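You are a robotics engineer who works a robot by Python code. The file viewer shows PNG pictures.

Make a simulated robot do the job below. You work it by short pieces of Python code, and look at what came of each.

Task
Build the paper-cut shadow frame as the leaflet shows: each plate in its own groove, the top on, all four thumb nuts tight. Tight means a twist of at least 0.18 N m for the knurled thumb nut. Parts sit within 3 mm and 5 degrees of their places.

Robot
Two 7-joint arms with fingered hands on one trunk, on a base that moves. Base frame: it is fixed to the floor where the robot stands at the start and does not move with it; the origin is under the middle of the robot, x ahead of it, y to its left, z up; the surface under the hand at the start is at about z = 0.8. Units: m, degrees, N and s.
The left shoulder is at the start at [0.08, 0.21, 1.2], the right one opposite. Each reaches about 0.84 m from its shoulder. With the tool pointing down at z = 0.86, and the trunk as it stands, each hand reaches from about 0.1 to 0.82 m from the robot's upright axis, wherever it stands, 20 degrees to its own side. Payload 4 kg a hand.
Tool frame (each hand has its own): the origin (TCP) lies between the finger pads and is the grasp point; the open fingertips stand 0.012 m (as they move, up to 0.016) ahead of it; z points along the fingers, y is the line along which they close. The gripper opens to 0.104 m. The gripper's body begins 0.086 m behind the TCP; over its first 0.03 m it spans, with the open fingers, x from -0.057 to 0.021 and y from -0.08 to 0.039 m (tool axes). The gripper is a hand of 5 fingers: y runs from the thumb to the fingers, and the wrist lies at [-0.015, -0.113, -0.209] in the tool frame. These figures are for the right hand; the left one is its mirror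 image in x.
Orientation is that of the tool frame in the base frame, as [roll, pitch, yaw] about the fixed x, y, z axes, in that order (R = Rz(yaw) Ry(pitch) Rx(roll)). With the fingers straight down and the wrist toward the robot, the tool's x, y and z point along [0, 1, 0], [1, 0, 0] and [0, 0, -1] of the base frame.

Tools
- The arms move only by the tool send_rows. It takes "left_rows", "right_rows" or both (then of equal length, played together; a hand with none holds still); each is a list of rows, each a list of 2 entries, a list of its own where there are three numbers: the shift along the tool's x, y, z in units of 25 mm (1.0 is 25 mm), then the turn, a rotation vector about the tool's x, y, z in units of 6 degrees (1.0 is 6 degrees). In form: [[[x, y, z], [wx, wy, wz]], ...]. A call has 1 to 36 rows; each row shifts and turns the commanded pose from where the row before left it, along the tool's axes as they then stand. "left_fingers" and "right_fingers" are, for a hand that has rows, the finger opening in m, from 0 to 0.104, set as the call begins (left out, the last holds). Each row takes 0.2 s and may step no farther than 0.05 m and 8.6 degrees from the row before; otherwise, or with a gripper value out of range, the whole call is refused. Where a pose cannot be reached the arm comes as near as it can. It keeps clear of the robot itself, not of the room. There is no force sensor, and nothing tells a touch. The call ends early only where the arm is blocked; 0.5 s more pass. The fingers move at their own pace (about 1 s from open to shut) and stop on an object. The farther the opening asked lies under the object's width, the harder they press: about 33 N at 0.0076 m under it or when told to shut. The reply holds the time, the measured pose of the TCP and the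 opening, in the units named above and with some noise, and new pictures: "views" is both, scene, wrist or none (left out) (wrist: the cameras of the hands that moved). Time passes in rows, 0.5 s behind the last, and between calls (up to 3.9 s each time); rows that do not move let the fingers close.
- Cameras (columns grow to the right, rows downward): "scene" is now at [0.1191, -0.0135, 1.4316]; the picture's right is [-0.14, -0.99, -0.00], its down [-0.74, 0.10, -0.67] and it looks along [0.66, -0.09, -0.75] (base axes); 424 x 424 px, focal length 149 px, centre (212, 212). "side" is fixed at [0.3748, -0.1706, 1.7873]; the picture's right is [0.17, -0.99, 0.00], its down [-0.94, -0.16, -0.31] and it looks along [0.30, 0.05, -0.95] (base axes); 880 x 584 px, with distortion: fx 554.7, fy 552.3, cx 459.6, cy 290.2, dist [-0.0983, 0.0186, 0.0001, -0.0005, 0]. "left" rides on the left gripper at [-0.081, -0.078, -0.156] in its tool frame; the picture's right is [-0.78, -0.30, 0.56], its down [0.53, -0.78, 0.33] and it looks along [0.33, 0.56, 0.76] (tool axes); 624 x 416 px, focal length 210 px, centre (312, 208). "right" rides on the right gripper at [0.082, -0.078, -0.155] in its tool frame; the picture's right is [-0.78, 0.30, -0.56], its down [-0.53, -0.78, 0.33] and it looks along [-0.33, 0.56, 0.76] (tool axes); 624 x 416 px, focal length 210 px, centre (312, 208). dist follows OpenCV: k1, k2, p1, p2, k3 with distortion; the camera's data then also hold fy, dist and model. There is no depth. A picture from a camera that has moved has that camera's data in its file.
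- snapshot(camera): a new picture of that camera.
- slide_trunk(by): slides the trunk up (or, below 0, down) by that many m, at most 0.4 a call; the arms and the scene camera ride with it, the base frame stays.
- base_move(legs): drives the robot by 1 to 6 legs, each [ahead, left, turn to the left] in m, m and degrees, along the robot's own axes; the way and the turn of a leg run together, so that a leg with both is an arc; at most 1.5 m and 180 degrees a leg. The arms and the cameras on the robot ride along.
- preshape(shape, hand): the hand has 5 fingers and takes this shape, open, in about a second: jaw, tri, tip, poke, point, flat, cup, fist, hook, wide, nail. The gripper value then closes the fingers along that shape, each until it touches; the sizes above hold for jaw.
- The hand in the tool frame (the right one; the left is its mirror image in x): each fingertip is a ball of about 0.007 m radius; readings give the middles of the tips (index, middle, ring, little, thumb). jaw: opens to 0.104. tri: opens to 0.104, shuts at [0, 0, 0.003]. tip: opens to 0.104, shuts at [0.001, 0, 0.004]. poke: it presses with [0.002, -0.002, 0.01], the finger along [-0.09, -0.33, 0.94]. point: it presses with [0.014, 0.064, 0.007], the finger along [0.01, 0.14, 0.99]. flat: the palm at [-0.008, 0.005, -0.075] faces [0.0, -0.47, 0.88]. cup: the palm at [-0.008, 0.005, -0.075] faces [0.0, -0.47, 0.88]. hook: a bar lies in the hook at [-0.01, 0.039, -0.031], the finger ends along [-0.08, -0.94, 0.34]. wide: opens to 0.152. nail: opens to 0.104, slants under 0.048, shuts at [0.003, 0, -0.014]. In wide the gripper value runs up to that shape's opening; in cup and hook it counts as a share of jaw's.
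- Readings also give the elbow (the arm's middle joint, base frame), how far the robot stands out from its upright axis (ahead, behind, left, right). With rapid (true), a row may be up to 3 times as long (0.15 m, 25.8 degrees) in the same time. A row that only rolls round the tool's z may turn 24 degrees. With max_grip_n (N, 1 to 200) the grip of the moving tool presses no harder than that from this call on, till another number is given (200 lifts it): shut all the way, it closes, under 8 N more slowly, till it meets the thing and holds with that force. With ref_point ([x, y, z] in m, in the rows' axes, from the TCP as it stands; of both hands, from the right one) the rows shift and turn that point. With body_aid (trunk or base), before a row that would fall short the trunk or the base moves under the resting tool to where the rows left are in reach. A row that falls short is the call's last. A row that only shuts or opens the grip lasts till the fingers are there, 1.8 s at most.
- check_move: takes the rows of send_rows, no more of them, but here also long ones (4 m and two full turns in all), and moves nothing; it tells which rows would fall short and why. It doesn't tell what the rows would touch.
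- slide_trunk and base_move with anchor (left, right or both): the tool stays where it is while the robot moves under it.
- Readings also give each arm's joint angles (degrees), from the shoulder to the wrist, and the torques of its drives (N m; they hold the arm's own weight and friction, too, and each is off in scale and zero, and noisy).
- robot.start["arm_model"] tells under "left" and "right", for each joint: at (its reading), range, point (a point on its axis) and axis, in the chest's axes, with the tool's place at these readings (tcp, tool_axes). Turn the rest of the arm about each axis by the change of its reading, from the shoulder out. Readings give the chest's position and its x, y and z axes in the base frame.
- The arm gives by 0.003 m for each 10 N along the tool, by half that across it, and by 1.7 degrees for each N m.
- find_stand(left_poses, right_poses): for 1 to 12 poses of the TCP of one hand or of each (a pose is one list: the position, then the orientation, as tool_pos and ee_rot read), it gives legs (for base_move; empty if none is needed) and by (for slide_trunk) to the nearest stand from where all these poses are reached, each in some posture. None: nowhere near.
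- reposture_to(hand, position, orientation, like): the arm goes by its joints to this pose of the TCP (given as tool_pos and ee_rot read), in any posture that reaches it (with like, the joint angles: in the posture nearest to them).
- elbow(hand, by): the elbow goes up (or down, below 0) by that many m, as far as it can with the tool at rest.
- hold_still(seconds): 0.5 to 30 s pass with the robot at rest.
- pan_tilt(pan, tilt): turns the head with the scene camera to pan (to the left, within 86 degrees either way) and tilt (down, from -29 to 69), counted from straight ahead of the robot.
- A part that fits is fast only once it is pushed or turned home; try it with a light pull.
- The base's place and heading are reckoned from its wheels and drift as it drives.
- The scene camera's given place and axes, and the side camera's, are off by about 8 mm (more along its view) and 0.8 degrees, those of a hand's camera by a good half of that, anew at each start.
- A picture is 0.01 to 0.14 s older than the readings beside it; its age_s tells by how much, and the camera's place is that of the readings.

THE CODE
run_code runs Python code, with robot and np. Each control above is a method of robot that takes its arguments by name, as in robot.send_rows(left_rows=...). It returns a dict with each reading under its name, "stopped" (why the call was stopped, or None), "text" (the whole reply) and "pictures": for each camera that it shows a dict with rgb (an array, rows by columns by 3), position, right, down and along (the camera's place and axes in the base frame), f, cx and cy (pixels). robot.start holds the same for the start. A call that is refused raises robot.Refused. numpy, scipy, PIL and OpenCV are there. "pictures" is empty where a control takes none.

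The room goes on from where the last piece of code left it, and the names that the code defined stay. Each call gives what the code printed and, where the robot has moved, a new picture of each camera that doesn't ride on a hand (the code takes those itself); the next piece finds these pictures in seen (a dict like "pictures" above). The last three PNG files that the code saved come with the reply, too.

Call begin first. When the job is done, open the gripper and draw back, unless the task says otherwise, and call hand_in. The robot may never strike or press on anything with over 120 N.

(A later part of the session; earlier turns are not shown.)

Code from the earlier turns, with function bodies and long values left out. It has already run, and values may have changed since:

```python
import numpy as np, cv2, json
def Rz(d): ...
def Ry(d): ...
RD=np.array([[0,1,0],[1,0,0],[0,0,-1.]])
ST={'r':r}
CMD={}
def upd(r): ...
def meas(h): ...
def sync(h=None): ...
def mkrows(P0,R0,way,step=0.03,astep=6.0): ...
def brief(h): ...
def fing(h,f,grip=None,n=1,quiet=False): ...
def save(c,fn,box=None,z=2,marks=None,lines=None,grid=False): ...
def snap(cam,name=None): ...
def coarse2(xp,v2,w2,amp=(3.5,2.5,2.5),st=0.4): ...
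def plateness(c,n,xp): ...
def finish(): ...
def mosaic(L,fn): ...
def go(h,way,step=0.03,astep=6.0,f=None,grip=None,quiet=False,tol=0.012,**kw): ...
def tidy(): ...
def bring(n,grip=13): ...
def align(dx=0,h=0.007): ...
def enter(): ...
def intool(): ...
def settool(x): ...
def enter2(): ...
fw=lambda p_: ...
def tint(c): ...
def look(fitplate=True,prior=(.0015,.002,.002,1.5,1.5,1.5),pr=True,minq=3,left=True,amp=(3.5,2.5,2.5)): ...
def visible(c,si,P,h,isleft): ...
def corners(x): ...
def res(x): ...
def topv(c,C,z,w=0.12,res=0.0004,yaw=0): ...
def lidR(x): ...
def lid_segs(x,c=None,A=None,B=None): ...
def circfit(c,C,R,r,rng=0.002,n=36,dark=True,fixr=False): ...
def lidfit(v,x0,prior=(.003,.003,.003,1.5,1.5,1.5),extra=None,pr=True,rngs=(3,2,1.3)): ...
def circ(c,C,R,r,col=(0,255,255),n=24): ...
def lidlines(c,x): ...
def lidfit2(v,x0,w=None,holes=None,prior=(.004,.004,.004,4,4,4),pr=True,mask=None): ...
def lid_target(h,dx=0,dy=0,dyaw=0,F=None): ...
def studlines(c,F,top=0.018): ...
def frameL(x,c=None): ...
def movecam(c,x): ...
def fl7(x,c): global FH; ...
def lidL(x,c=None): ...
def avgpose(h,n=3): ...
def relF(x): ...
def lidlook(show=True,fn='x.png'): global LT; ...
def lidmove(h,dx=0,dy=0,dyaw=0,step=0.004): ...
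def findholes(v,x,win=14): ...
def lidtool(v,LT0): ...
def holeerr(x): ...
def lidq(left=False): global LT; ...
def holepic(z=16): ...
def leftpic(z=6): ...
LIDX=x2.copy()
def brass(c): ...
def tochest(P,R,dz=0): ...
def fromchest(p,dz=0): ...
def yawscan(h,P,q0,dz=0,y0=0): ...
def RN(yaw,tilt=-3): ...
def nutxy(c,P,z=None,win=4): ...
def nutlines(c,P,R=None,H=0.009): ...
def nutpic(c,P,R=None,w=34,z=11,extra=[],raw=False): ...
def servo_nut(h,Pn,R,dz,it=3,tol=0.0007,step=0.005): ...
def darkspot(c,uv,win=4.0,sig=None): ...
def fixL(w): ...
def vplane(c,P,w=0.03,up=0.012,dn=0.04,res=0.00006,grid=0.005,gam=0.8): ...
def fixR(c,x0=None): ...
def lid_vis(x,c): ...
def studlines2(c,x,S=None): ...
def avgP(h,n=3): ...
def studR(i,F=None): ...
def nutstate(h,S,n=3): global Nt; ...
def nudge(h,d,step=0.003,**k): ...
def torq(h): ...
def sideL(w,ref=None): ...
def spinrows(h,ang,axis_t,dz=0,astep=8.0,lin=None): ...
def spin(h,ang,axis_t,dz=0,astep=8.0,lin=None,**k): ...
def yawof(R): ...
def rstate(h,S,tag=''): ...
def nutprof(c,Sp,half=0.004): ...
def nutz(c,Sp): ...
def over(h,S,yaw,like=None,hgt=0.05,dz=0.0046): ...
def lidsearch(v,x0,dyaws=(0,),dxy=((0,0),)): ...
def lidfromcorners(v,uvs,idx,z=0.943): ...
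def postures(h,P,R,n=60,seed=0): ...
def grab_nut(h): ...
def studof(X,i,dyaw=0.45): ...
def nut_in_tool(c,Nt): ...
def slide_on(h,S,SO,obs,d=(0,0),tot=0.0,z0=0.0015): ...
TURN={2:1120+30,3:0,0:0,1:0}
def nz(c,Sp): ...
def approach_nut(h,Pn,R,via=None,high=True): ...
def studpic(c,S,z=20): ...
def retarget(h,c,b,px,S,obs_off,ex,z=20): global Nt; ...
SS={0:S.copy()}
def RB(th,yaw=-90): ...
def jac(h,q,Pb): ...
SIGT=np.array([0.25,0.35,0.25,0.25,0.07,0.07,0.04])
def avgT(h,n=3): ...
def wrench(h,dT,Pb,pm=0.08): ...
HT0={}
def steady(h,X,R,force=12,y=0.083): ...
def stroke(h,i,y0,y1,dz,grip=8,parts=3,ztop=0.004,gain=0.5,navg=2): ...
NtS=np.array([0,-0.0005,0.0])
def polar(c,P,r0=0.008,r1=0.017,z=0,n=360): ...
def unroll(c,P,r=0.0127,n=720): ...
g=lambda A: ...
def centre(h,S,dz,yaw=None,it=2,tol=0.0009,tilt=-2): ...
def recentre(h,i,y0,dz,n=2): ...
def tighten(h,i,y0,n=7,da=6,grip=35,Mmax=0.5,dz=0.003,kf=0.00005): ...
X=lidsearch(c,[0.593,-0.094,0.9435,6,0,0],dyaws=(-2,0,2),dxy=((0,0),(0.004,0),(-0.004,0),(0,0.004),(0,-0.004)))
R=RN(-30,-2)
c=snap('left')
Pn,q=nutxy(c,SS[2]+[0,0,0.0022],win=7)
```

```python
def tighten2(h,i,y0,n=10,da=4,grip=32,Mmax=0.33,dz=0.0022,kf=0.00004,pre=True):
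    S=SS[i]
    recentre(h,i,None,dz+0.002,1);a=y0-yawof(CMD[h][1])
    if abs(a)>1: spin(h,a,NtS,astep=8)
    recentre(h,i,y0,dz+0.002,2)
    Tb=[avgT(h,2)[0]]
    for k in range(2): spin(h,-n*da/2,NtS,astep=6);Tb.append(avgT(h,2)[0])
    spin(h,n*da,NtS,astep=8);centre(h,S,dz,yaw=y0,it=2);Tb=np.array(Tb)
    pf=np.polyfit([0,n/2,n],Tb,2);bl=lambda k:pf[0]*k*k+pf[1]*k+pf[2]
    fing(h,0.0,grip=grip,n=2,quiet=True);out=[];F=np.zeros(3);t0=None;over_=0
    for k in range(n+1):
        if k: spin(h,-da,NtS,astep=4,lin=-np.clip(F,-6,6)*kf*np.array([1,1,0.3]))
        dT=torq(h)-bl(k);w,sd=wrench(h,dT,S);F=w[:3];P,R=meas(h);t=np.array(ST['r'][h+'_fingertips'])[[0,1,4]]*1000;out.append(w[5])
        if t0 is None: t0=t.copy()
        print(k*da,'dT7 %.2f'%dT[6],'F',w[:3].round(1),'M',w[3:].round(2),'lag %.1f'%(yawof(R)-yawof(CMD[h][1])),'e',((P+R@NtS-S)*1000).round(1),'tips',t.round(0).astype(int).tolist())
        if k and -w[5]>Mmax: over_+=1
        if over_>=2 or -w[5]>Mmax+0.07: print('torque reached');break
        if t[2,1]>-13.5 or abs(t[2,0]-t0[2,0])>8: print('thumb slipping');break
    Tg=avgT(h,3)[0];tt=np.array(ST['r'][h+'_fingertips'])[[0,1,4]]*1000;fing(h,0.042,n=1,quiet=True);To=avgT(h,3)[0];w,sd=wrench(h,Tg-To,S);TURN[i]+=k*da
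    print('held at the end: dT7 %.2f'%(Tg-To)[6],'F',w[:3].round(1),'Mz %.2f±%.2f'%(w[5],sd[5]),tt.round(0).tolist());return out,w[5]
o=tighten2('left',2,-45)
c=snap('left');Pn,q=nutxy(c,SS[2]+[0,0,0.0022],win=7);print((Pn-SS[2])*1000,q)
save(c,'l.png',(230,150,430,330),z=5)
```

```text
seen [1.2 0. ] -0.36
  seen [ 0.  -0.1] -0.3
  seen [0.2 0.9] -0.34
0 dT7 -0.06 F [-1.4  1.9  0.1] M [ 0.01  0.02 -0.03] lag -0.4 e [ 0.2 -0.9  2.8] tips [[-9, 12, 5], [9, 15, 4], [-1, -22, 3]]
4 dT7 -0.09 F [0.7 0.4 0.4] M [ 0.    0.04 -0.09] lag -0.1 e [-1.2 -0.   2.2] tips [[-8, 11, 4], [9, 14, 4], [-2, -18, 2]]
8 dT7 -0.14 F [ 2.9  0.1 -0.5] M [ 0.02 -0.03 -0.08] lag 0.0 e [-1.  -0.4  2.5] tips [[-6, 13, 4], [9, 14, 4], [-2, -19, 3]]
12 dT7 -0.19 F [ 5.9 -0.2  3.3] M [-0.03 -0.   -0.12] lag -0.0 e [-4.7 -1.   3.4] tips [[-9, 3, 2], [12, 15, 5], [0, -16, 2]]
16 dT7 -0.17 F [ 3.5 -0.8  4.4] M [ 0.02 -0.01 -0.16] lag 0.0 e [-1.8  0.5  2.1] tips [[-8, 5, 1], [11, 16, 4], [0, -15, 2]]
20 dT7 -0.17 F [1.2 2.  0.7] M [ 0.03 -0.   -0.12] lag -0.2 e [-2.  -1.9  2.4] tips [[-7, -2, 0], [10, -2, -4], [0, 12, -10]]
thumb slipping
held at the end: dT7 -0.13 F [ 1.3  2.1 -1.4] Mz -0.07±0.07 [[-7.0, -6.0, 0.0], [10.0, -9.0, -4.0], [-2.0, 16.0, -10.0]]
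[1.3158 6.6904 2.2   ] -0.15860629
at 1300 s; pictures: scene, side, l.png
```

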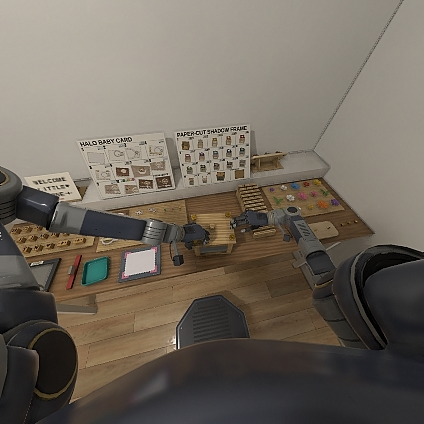

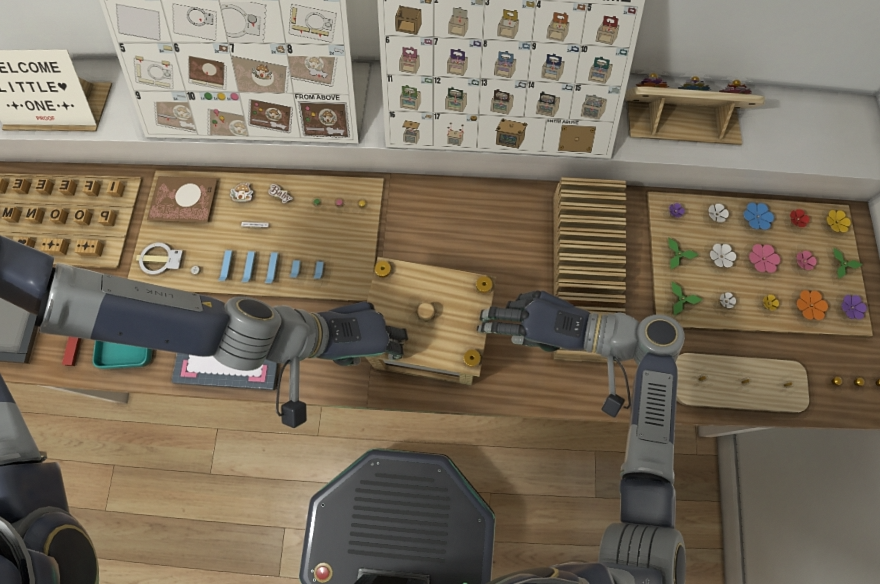

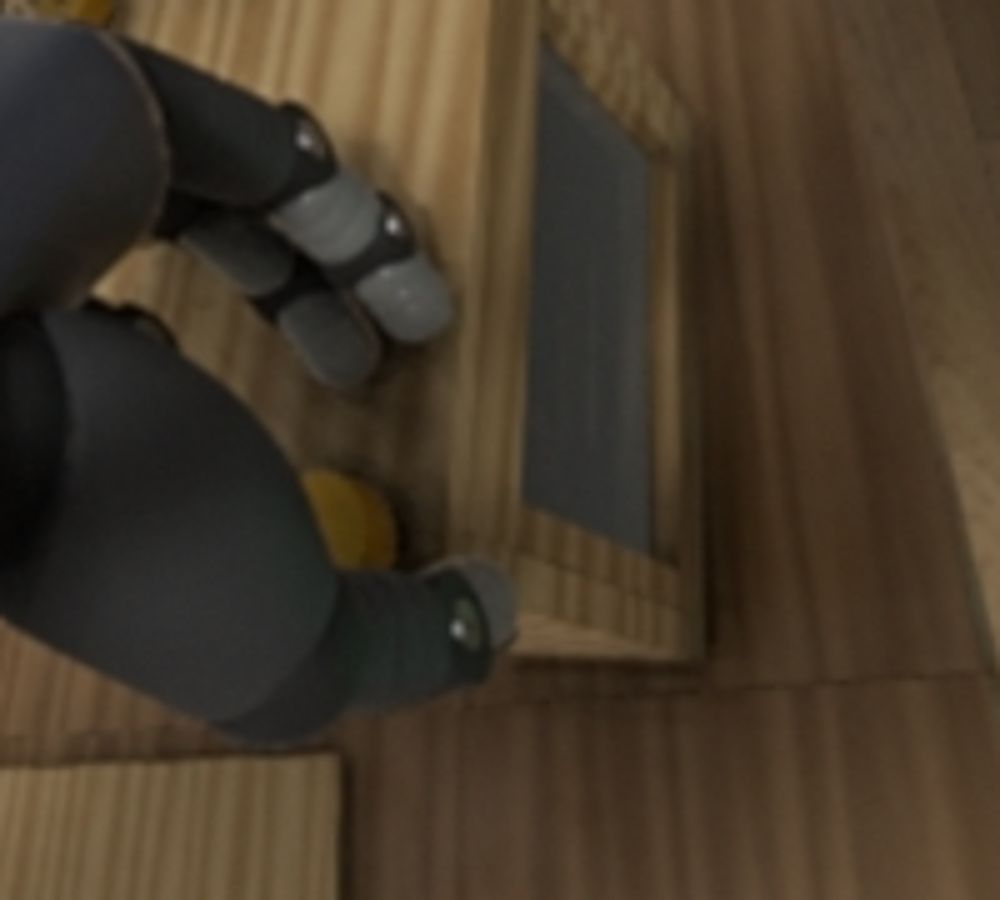

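```python
sync('left');nudge('left',[0,0,0.008],0.004);nudge('left',[0,0,0.05],0.015)
nudge('right',[0,0,0.012],0.004);nudge('right',[0,0,0.05],0.015);sync('right')
print(brief('right'))
R=RN(-65,-2)
go('left',[(np.array([0.62,-0.02,1.01]),R)],step=0.025)
c=snap('left')
X=lidsearch(c,[0.598,-0.088,0.9435,0,0,0],dyaws=(-3,-1.5,0,1.5,3),dxy=((0,0),(0.004,0),(-0.004,0),(0,0.004),(0,-0.004)))
for i in range(4):
    S=studof(X,i);Pn,q=nutxy(c,S+[0,0,0.0025],win=6);print(i,S.round(4),Pn.round(4),round(float(q),2))
save(c,'l.png',(250,40,560,320),z=3.5,lines=lidlines(c,X))
print(SIGT)
```

```text
right t=1304.5 P=[ 0.5979 -0.2108  0.9827] e=[140.0, 0.2, 175.1] err(mm)=[0. 0. 0.] [0. 0. 0.] w=0.0587 q=[74.7, 36.5, -73.3, 73.0, 111.8, -87.5, -94.0] chest z=1.3211
left t=1307.3 P=[ 0.6214 -0.0199  1.0096] e=[178.1, 0.2, 25.0] err(mm)=[ 1.4  0.1 -0.4] [ 0.   0.2 -0. ] w=0.0404 q=[32.5, 77.7, -100.3, 92.6, 84.1, -41.9, -10.9] chest z=1.3214
lid [ 0.6011 -0.0852  0.944  -0.2945 -0.0283 -0.0032] 62 66
0 [ 0.6609 -0.0031  0.954 ] [ 0.6634 -0.0031  0.9565] -0.18
1 [ 0.6613 -0.1671  0.954 ] [ 0.6638 -0.1695  0.9565] -0.09
2 [ 0.5409 -0.0034  0.954 ] [ 0.5409 -0.0033  0.9565] -0.28
3 [ 0.5413 -0.1674  0.954 ] [ 0.5419 -0.1694  0.9565] -0.26
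[0.25 0.35 0.25 0.25 0.07 0.07 0.04]
at 1307 s; pictures: scene, side, l.png
```

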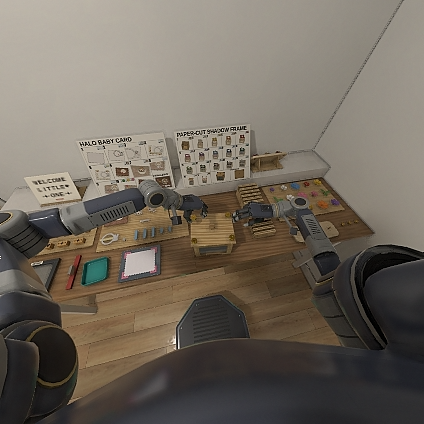

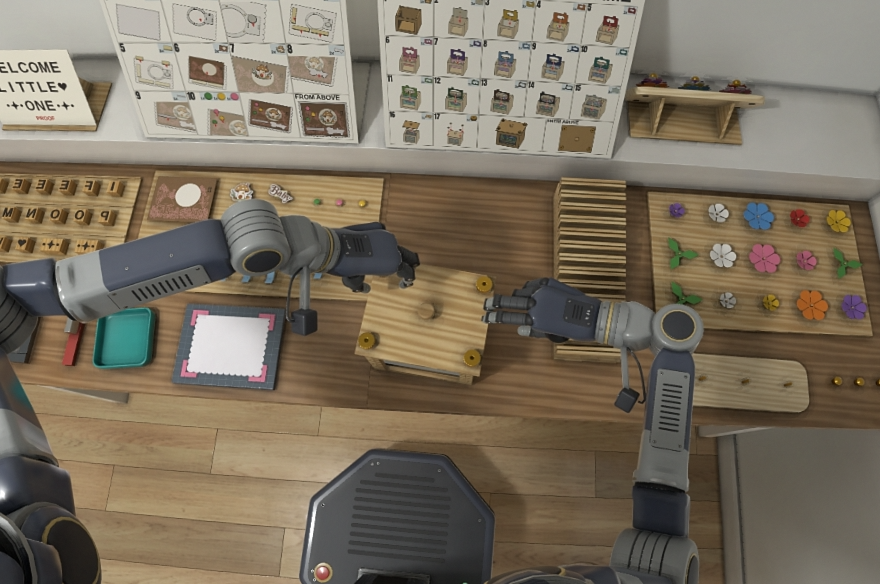

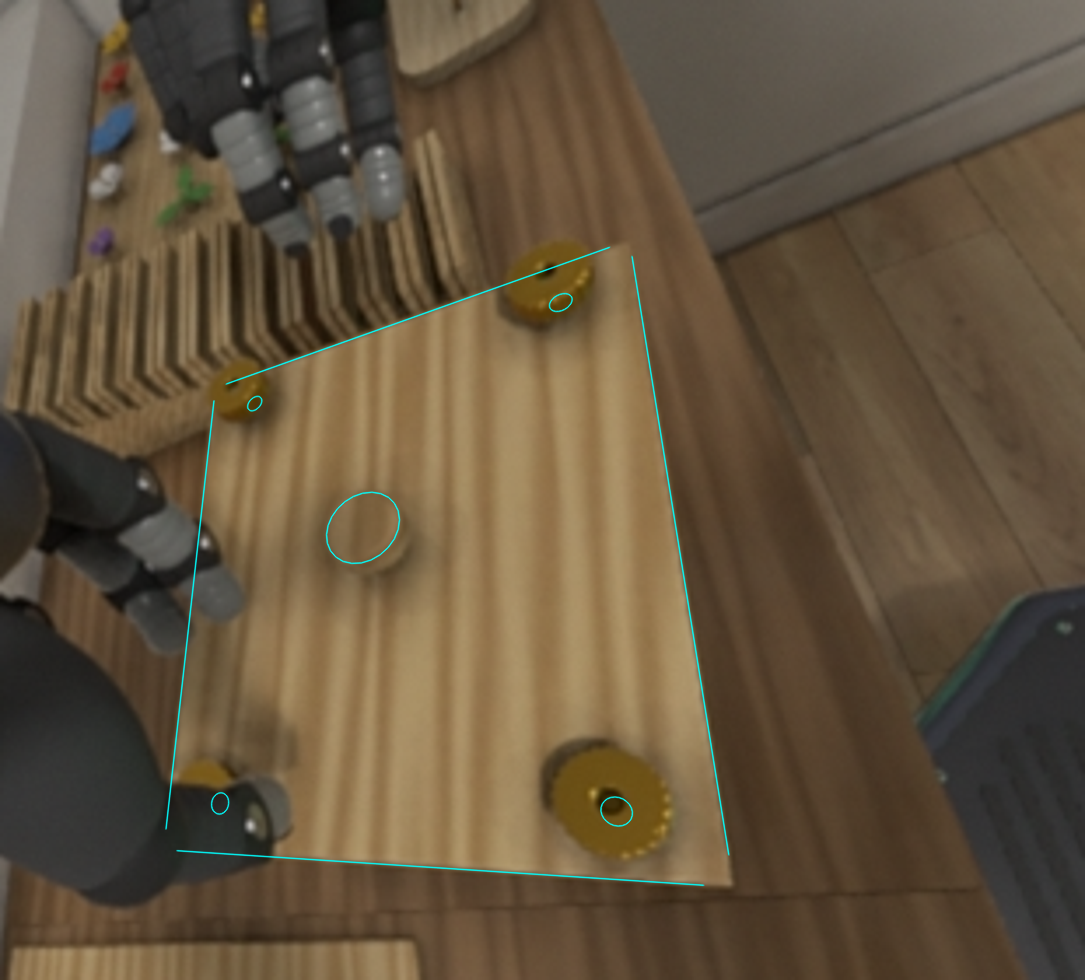

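```python
XL=X.copy();SS[2]=np.array([0.5409,-0.0033,0.9535]);SS[0]=np.array([0.6615,-0.003,0.9535])
go('left',[(np.array([0.541,0.02,1.01]),RN(-60,-2))],step=0.025)
nudge('right',[0,0,0.03],0.015)
r=upd(robot.preshape(shape='poke',hand='right'));print(r['right_fingertips'],r['right_gripper_width'])
RP=Rz(80)@Ry(-24)@RD;PK=np.array([0.002,-0.002,0.01])
K=np.array([X[0],X[1],0.9644])
sync('right')
rows,_,_=mkrows(*CMD['right'],[(K+[0,0,0.04]-RP@PK,RP),(K+[0,0,-0.005]-RP@PK,RP)],0.03,6)
print(robot.check_move(right_rows=rows)['text'])
go('right',[(K+[0,0,0.04]-RP@PK,RP)],step=0.025)
c=snap('right');Xr=lidsearch(c,[X[0],X[1],0.9424,X[3],0,0],dyaws=(-1,0,1),dxy=((0,0),(0.003,0),(-0.003,0),(0,0.003),(0,-0.003)))
save(c,'r.png',lines=lidlines(c,Xr))
print(ST['r']['right_fingertips'])
```

```text
left t=1308.6 P=[0.5412 0.0206 1.0093] e=[177.6, 0.0, 29.8] err(mm)=[ 0.2  0.6 -0.7] [-0.3 -0.2 -0.2] w=0.0404 q=[48.0, 77.8, -107.4, 113.3, 67.3, -40.1, 6.4] chest z=1.322
[[0.0021, 0.0046, 0.0042], [-0.0081, -0.0026, -0.0452], [-0.0246, -0.0072, -0.0491], [-0.0381, -0.0089, -0.0574], [0.012, 0.0007, -0.0371]] 0.0
every row is in reach
right fingertips at the last pose, as now bent (base frame): [[0.602, -0.083, 0.968], [0.608, -0.11, 1.01], [0.623, -0.118, 1.012], [0.635, -0.126, 1.018], [0.589, -0.101, 1.003]]
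right t=1312.6 P=[ 0.6021 -0.0886  1.013 ] e=[156.0, -0.1, 170.0] err(mm)=[-0.6 -0.8 -1.3] [0.  0.1 0. ] w=0.0 q=[63.1, 39.9, -80.0, 97.2, 89.6, -64.3, -58.2] chest z=1.3154
lid [ 0.6004 -0.0847  0.942  -0.5842  0.0188 -0.0126] 54 68
[[0.0016, -0.0001, 0.0031], [-0.009, -0.0045, -0.0464], [-0.0247, -0.0075, -0.0548], [-0.0368, -0.0088, -0.0616], [0.0059, -0.0027, -0.0411]]
at 1313 s; pictures: scene, side, r.png
```

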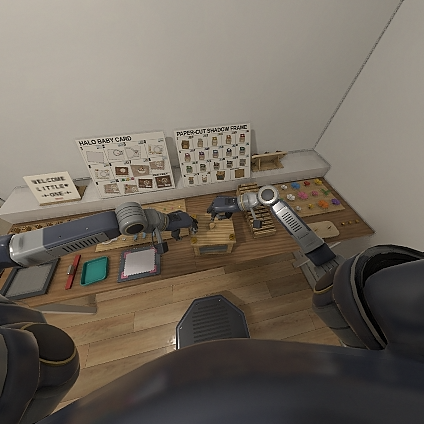

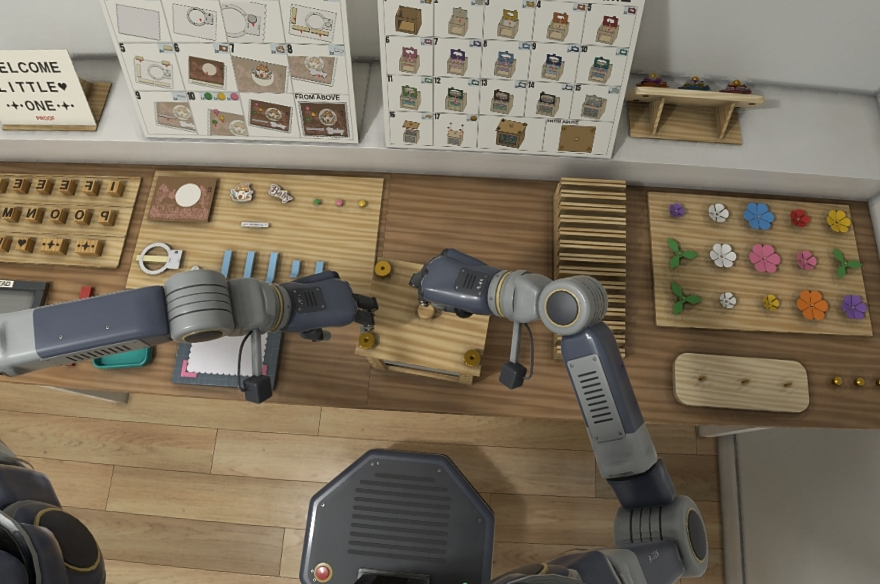

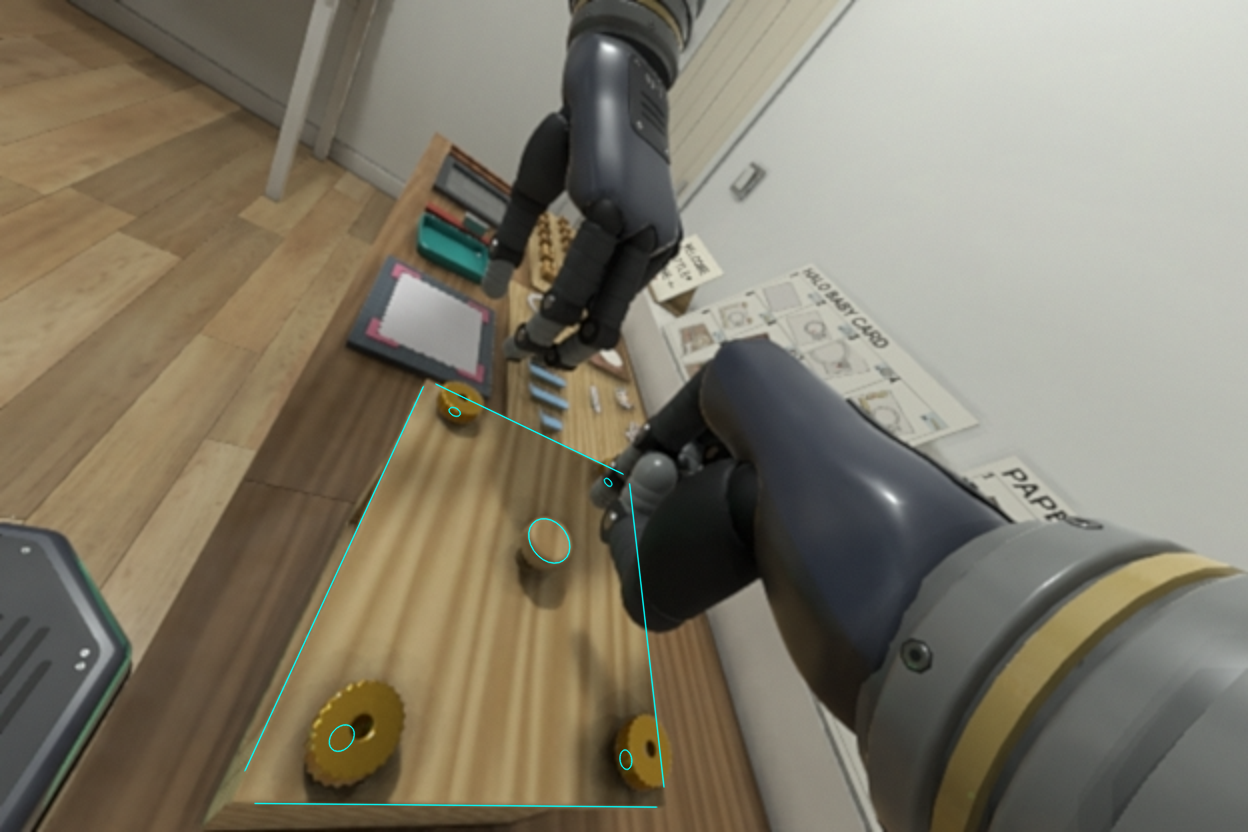

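```python
def poke(h,K,R,force=25,n=16):
    t=np.array(ST['r'][h+'_fingertips'])[0];P=K+[0,0,0.007]-R@t
    go(h,[(P+[0,0,0.012],R,0.012)],quiet=True)
    Pm,Rm=avgP(h,2);nudge(h,P+[0,0,0.005]-Pm);HT0[h],_=avgT(h,3)
    for k in range(n):
        nudge(h,[0,0,-0.002]);Pm,Rm=meas(h);w,_=wrench(h,torq(h)-HT0[h],K);tt=np.array(ST['r'][h+'_fingertips'])[0];tb=Rm@tt+Pm
        print(k,'tip',((tb-K)*1000).round(1),'in tool',(tt*1000).round(1),'F',w[:3].round(1))
        if -w[2]>force or np.linalg.norm((tb-K)[:2])>0.007 or np.linalg.norm(tt-t)>0.012: break
K=np.array([0.6006,-0.0849,0.9642])
poke('right',K,RP,force=24)
c=snap('left');save(c,'l.png')
```

```text
0 tip [ 0.3 -0.7 10.4] in tool [ 1.6 -0.1  3.1] F [ 0.4  0.5 -0.7]
1 tip [0.9 0.  8.8] in tool [ 1.6 -0.1  3.1] F [ 0.3  0.6 -1.2]
2 tip [-0.1  0.4  9.2] in tool [1.6 1.2 3.2] F [-0.8  1.9 -5.2]
3 tip [-0.7 -0.4  9.5] in tool [2.2 1.7 2.9] F [-1.   1.6 -9.2]
4 tip [-0.7 -1.1  9.4] in tool [2.1 1.1 2.4] F [  0.6   1.6 -11.2]
5 tip [-1.  -0.9  9.6] in tool [2.1 1.1 2.4] F [  1.    1.8 -16.1]
SHORT right t=1319.2 P=[ 0.6012 -0.0884  0.9756] e=[155.2, 0.0, 169.8] err(mm)=[-0.3 -1.5 12.1] [ 0.8 -0.1 -0.2] w=0.0 q=[64.9, 35.8, -82.8, 92.2, 89.6, -62.7, -65.8] chest z=1.315
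time: 1319.2
left_tool_pos: [0.5415, 0.0209, 1.0091]
left_ee_rot: [177.7, 0.0, 29.8]
left_gripper_width: 0.0404
left_shape: tri
left_fingertips: [[-0.0092, 0.0273, 0.0039], [0.0087, 0.028, 0.0035], [0.0241, -0.0069, -0.0556], [0.0368, -0.0091, -0.0612], [0.0003, -0.0283, 0.0031]]
left_joint angles: [47.7, 78.7, -106.5, 113.5, 68.7, -40.6, 6.2]
left_joint torques: [-0.1, 11.58, 5.84, 0.87, 0.07, 0.
Traceback (most recent call last):
  File "code171", line 10, in <module>
    poke('right',K,RP,force=24)
    ~~~~^^^^^^^^^^^^^^^^^^^^^^^
  File "code171", line 6, in poke
    nudge(h,[0,0,-0.002]);Pm,Rm=meas(h);w,_=wrench(h,torq(h)-HT0[h],K);tt=np.array(ST['r'][h+'_fingertips'])[0];tb=Rm@tt+Pm
    ~~~~~^^^^^^^^^^^^^^^^
  File "code115", line 17, in nudge
    P,R=CMD[h];return go(h,[(P+np.array(d),R)],step=step,quiet=True,**k)
                      ~~^^^^^^^^^^^^^^^^^^^^^^^^^^^^^^^^^^^^^^^^^^^^^^^^
  File "code58", line 14, in go
    print('SHORT',brief(h));print(r['text'][:400]);sync(h);raise RuntimeError('fell short')
                                                           ^^^^^^^^^^^^^^^^^^^^^^^^^^^^^^^^
RuntimeError: fell short
at 1319 s; pictures: scene, side
```

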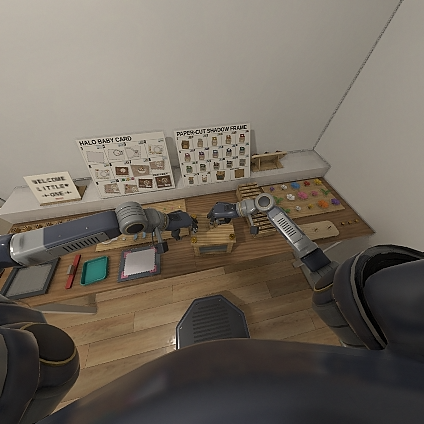

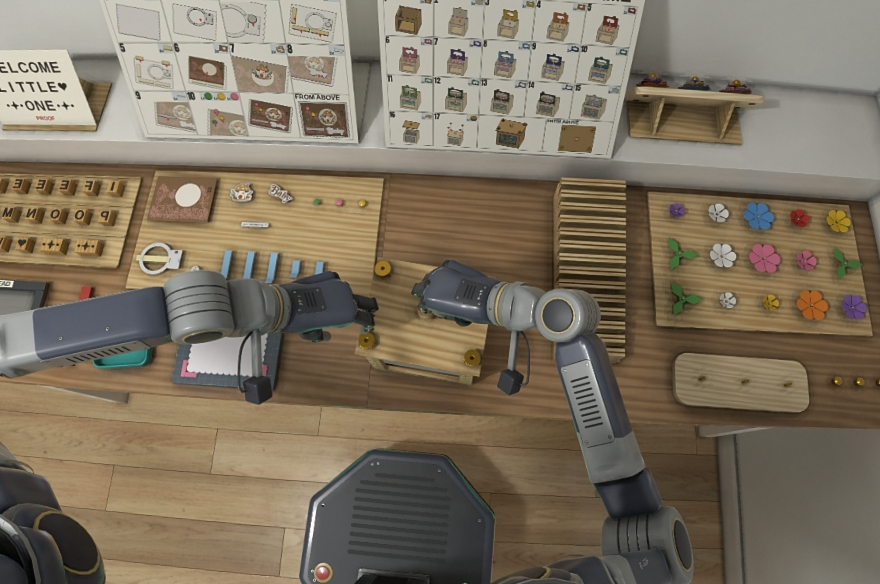

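```python
CMD['right']=(np.array([0.6015,-0.0869,0.9635]),RP)
nudge('right',[0,0,-0.003],tol=0.03)
def holdF(h): 
    Pm,Rm=meas(h);tb=Rm@np.array(ST['r'][h+'_fingertips'])[0]+Pm
    return wrench(h,torq(h)-HT0[h],tb)[0][:3].round(1),tb.round(4)
print(holdF('right'),ST['r']['right_fingertips'][0])
R=RN(-45,-2)
go('left',[(SS[2]+[0,0,0.05]-R@NtS,R)],step=0.02)
over('left',SS[2],-45,dz=0.0046)
recentre('left',2,-45,0.004,2)
rstate('left',SS[2])
print(jac('left',np.array(ST['r']['left_joint angles']),SS[2]).round(3))
print(holdF('right'))
c=snap('left');save(c,'l.png')
```

```text
(array([  0.8,   3.7, -25.3]), array([ 0.6003, -0.0846,  0.9724])) [0.0022, 0.0018, 0.0036]
left t=1320.8 P=[ 0.54   -0.0039  1.0038] e=[177.7, 0.2, 45.2] err(mm)=[-1.3 -0.2  0.3] [-0.4 -0.1  0.2] w=0.0404 q=[42.9, 69.4, -104.4, 116.8, 43.9, -53.2, 35.4] chest z=1.3154
  seen [1.1 0.1] -0.39
  seen [-1.   0.1] -0.42
 yaw -45.0/-45.0 e [ 0.2 -0.1  4. ] w 0.0404 tips [[-9.2, 27.3], [8.7, 28.0], [0.3, -28.3]] q [43, 65, -110, 112, 38, -49, 35] T [-0.34  0.44  0.09]
[[ 0.166  0.326  0.001 -0.003 -0.     1.   ]
 [ 0.243  0.266  0.098  0.739 -0.674  0.002]
 [ 0.31  -0.082  0.321 -0.612 -0.669  0.421]
 [-0.311 -0.257  0.208 -0.52  -0.06  -0.852]
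 [-0.184 -0.058 -0.039 -0.324  0.937  0.132]
 [ 0.02  -0.215  0.103 -0.895 -0.259 -0.363]
 [-0.019 -0.035  0.009 -0.444  0.44   0.781]]
(array([  2.6,   6.9, -23.8]), array([ 0.5986, -0.0856,  0.9709]))
at 1327 s; pictures: scene, side, l.png
```

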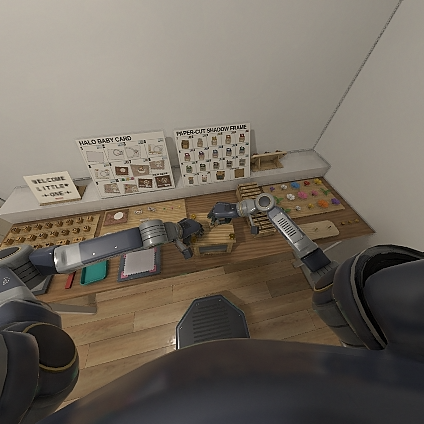

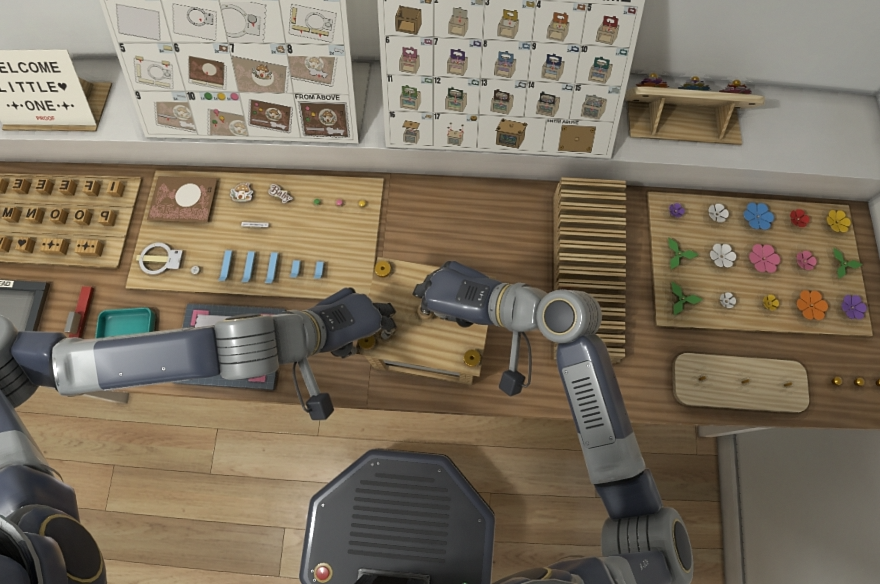

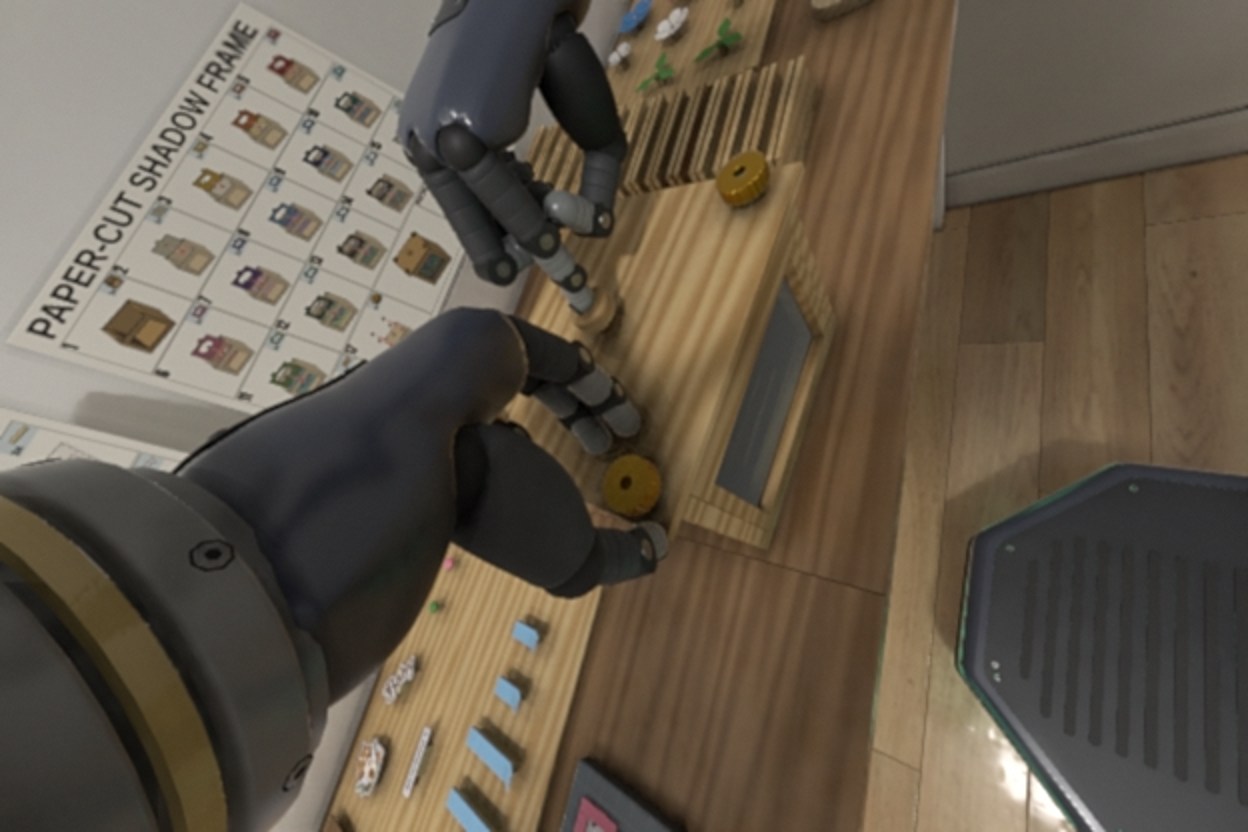

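```python
def tighten3(h,i,y0,n=12,da=4,grip=18,Mmax=0.33,dz=0.002,kf=0.00003,ka=0.35,bias=0.0,base=True):
    S=SS[i];o='left' if h=='right' else 'right'
    a=y0-yawof(CMD[h][1])
    if abs(a)>1:
        recentre(h,i,None,dz+0.002,1);spin(h,a,NtS,astep=8)
    recentre(h,i,y0,dz+0.002,2)
    spin(h,3,NtS);spin(h,-3,NtS)
    Tb=[avgT(h,3)[0]]
    for k in range(2): spin(h,-n*da/2,NtS,astep=6);Tb.append(avgT(h,3)[0])
    spin(h,n*da+3,NtS,astep=8);spin(h,-3,NtS);centre(h,S,dz,yaw=y0,it=2);Tb=np.array(Tb)
    pf=np.polyfit([0,n/2,n],Tb,2);bl=lambda k:pf[0]*k*k+pf[1]*k+pf[2]
    fing(h,0.0,grip=grip,n=2,quiet=True);out=[];F=np.zeros(3);over_=0;lin=np.zeros(3)
    for k in range(n+1):
        if k: spin(h,-da,NtS,astep=4,lin=lin)
        dT=torq(h)-bl(k);w,sd=wrench(h,dT,S);F=w[:3];P,R=meas(h);t=np.array(ST['r'][h+'_fingertips'])[[0,1,4]]*1000;out.append(w[5])
        u=t[1,:2]-t[0,:2];u/=np.linalg.norm(u);off=np.dot(t[2,:2]-(t[0,:2]+t[1,:2])/2,u)   # thumb off the fingers' bisector
        asym=t[1,1]-t[0,1];sx=np.sign(t[1,0]-t[0,0])
        lin=-np.clip(F,-6,6)*kf*np.array([1,1,0.3])+R[:,0]*sx*np.clip(ka*(asym-bias),-1.5,1.5)/1000
        print(k*da,'dT7 %.2f'%dT[6],'F',w[:3].round(1),'M',w[3:].round(2),'lag %.1f'%(yawof(R)-yawof(CMD[h][1])),'e',((P+R@NtS-S)*1000).round(1),'asym %.1f'%asym,'tips',t.round(0).astype(int).tolist())
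        if k and -w[5]>Mmax: over_+=1
        if over_>=2 or -w[5]>Mmax+0.07: print('torque reached');break
        if t[2,1]>-13.5 or abs(asym)>9: print('slipping');break
    Tg=avgT(h,4)[0];tt=np.array(ST['r'][h+'_fingertips'])[[0,1,4]]*1000
    w1,sd=wrench(h,Tg-bl(k),S)
    fing(h,0.042,n=1,quiet=True);To=avgT(h,4)[0];w,sd=wrench(h,Tg-To,S);TURN[i]+=k*da
    print('held: vs baseline Mz %.2f; vs release dT7 %.2f'%(w1[5],(Tg-To)[6]),'F',w[:3].round(1),'Mz %.2f±%.2f'%(w[5],sd[5]),tt.round(0).tolist(),'hold',holdF(o));return out,w[5]
o=tighten3('left',2,-40)
c=snap('left');Pn,q=nutxy(c,SS[2]+[0,0,0.0022],win=7);print((Pn-SS[2])*1000,q)
save(c,'l.png',(230,130,430,330),z=4)
```

```text
seen [-0.3 -0.3] -0.39
  seen [ 0.3 -0.3] -0.41
  seen [ 0.8 -0.8] -0.42
0 dT7 0.04 F [-0.1  0.5  0.3] M [0.03 0.01 0.09] lag -0.1 e [ 0.4 -2.4  2. ] asym -0.4 tips [[-10, 10, 4], [9, 10, 5], [0, -21, 2]]
4 dT7 -0.01 F [-2.6  0.8  0.4] M [-0.04  0.05 -0.09] lag -0.2 e [0.4 0.5 1.4] asym -0.4 tips [[-10, 10, 4], [9, 10, 5], [-1, -20, 2]]
8 dT7 -0.05 F [-3.2  1.3  1.5] M [-0.05  0.08 -0.15] lag -0.1 e [0.4 0.3 1.7] asym -1.5 tips [[-9, 11, 5], [9, 10, 5], [-2, -20, 1]]
12 dT7 -0.02 F [-5.3  0.3  0.1] M [-0.06  0.03 -0.18] lag 0.1 e [ 0.8 -0.   1.7] asym -1.4 tips [[-9, 11, 4], [9, 10, 5], [-3, -21, 2]]
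16 dT7 -0.07 F [-4.3  0.8  0.6] M [-0.03  0.05 -0.24] lag 0.2 e [ 2.2 -2.1  3.6] asym -0.8 tips [[-9, 11, 4], [8, 10, 5], [-3, -21, 3]]
20 dT7 -0.08 F [-1.6  1.3  0.4] M [-0.03  0.04 -0.15] lag 0.0 e [-0.1 -3.1  3.1] asym 1.5 tips [[-8, 10, 4], [9, 11, 4], [-2, -21, 3]]
24 dT7 -0.19 F [0.3 2.4 0.2] M [ 0.   -0.04 -0.16] lag 0.2 e [-0.4 -2.7  3. ] asym 2.3 tips [[-9, 9, 3], [9, 11, 4], [-4, -20, 2]]
28 dT7 -0.33 F [3.2 2.5 0.8] M [ 0.02  0.01 -0.24] lag 0.5 e [-0.6 -2.8  3.1] asym 1.0 tips [[-10, 10, 4], [9, 11, 4], [-4, -20, 2]]
32 dT7 -0.47 F [4.3 3.1 0.7] M [-0.02 -0.01 -0.34] lag 0.1 e [ 0.2 -2.4  1.7] asym 0.3 tips [[-10, 10, 4], [9, 10, 3], [-3, -20, 2]]
36 dT7 -0.49 F [ 5.7  2.7 -0.5] M [ 0.04 -0.01 -0.32] lag 0.6 e [-0.1 -2.   2.2] asym 1.2 tips [[-10, 10, 4], [8, 11, 5], [-3, -20, 3]]
40 dT7 -0.51 F [4.4 3.7 0.5] M [ 0.01  0.02 -0.38] lag 0.4 e [-1.5 -1.5  2. ] asym 1.2 tips [[-10, 10, 4], [8, 11, 5], [-3, -21, 3]]
torque reached
held: vs baseline Mz -0.37; vs release dT7 -0.47 F [4.2 2.9 0.4] Mz -0.37±0.07 [[-10.0, 10.0, 4.0], [8.0, 11.0, 5.0], [-3.0, -20.0, 4.0]] hold (array([  2.2,   5.5, -23.4]), array([ 0.5994, -0.0851,  0.9697]))
[-0.7436  1.2735  2.2   ] -0.30976033
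at 1354 s; pictures: scene, side, l.png
```

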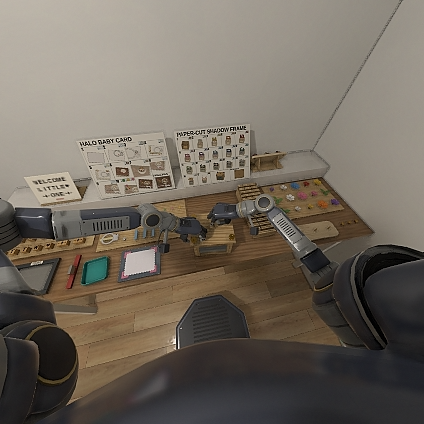

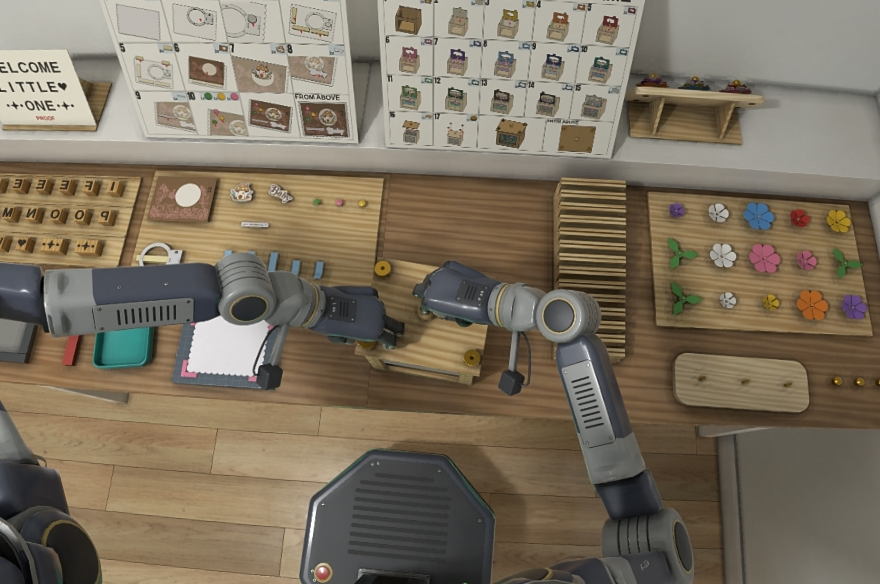

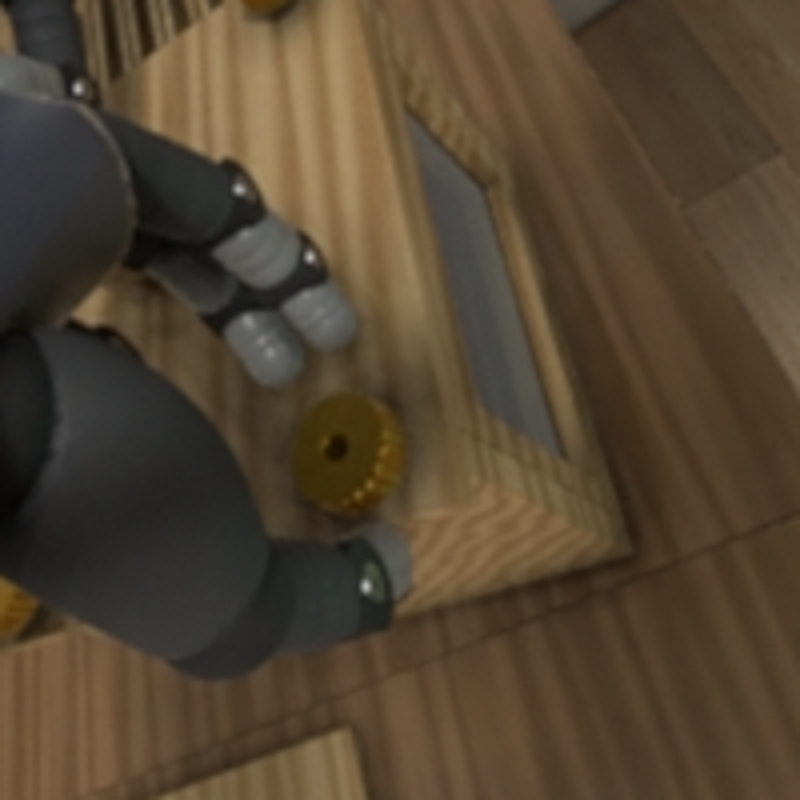

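```python
nudge('left',[0,0,0.008],0.004);nudge('left',[0,0,0.045],0.015)
R=RN(-25,-2)
way=[(np.array([0.60,0.02,1.01]),RN(-50,-2)),(SS[0]+[0,0,0.05]-R@NtS,R),(SS[0]-R@NtS+[0,0,0.002],R),(SS[0]-R@NtS+[0,0,0.002],RN(-66,-2))]
rows,_,_=mkrows(*CMD['left'],way,0.03,6)
print(robot.check_move(left_rows=rows)['text'])
go('left',way[:2],step=0.025)
c=snap('left');Pn,q=nutxy(c,SS[0]+[0,0,0.0022],win=7);print((Pn-SS[0])*1000,q)
print(holdF('right'))
save(c,'l.png')
```

```text
every row is in reach
left fingertips at the last pose, as now bent (base frame): [[0.665, -0.032, 0.953], [0.68, -0.027, 0.953], [0.68, 0.015, 1.011], [0.69, 0.021, 1.016], [0.649, 0.023, 0.952]]
left t=1358.9 P=[ 0.6616 -0.0046  1.0037] e=[178.2, 0.4, 64.9] err(mm)=[-0.4 -1.4  0.2] [-0.3  0.4 -0.1] w=0.0432 q=[24.9, 88.2, -111.6, 95.5, 48.9, -43.8, 63.7] chest z=1.3206
[-0.3109 -0.8893  2.2   ] -0.34365845
(array([  1.8,   5.2, -23.2]), array([ 0.5994, -0.0845,  0.9693]))
at 1359 s; pictures: scene, side, l.png
```

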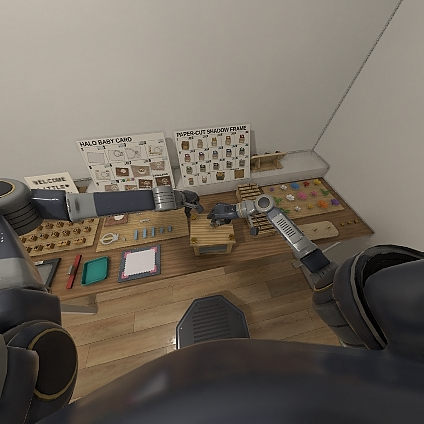

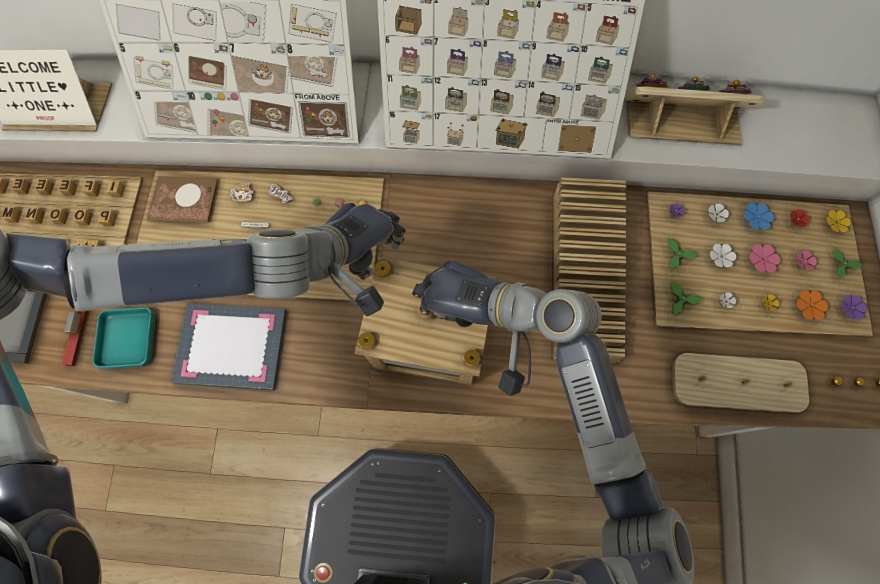

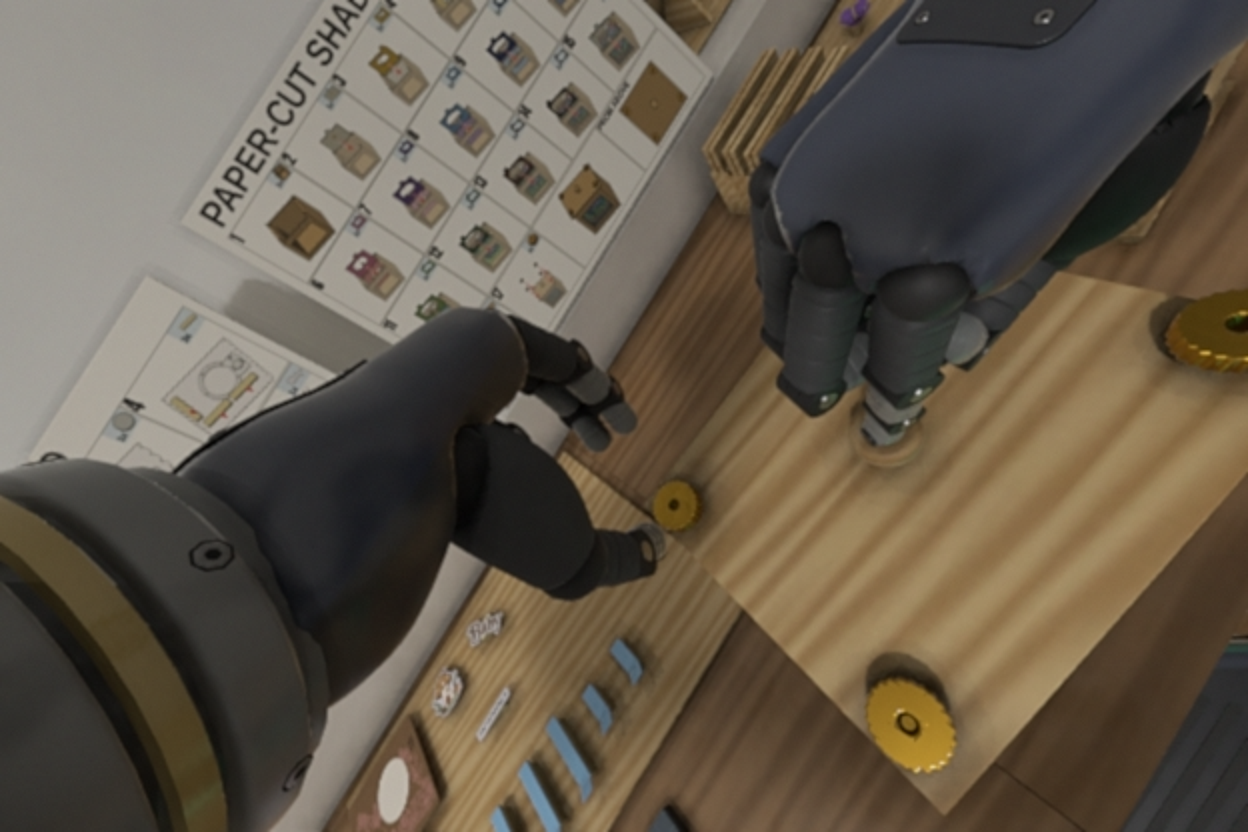

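```python
SS[0][:2]+=(Pn-SS[0])[:2]*0.7
over('left',SS[0],-30,dz=0.0046)
o=tighten3('left',0,-30,n=10)
c=snap('left');Pn,q=nutxy(c,SS[0]+[0,0,0.0022],win=7);print((Pn-SS[0])*1000,q)
save(c,'l.png',(230,130,430,330),z=4)
```

```text
seen [0.5 0.7] -0.41
  seen [-0.3  0.2] -0.41
0 dT7 -0.03 F [ 2.1 -0.2 -2.4] M [-0.01 -0.02  0.01] lag -0.1 e [-0.2 -0.3  2.7] asym 2.1 tips [[-9, 12, 3], [8, 14, 4], [0, -18, 2]]
4 dT7 -0.14 F [ 0.7  0.4 -1.6] M [-0.02  0.02 -0.14] lag 0.0 e [ 0.2 -0.3  2.7] asym 2.1 tips [[-9, 12, 3], [8, 14, 4], [-1, -18, 2]]
8 dT7 -0.18 F [ 1.8  1.3 -1.2] M [-0.02  0.02 -0.15] lag 0.1 e [-0.2 -0.9  2.1] asym 1.5 tips [[-9, 12, 3], [8, 14, 4], [-2, -19, 2]]
12 dT7 -0.20 F [ 3.1  1.3 -2. ] M [-0.   -0.02 -0.13] lag 0.3 e [-0.1 -0.6  2.1] asym 0.4 tips [[-10, 13, 4], [10, 13, 4], [-3, -18, 3]]
16 dT7 -0.31 F [3.2 1.  1. ] M [ 0.02 -0.   -0.29] lag 0.2 e [-0.  -0.5  2.1] asym -0.7 tips [[-10, 13, 4], [8, 12, 3], [-4, -18, 3]]
20 dT7 -0.46 F [ 4.5  0.9 -1.8] M [ 0.02  0.02 -0.41] lag 0.3 e [-0.2 -0.6  1.9] asym -0.7 tips [[-10, 13, 4], [8, 12, 3], [-4, -18, 3]]
torque reached
held: vs baseline Mz -0.37; vs release dT7 -0.42 F [ 4.9  1.  -2.4] Mz -0.35±0.08 [[-10.0, 13.0, 4.0], [9.0, 12.0, 3.0], [-4.0, -18.0, 3.0]] hold (array([  1.4,   4. , -23.4]), array([ 0.6   , -0.0845,  0.9714]))
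[-0.7065  0.0294  2.2   ] -0.40342808
at 1388 s; pictures: scene, side, l.png
```

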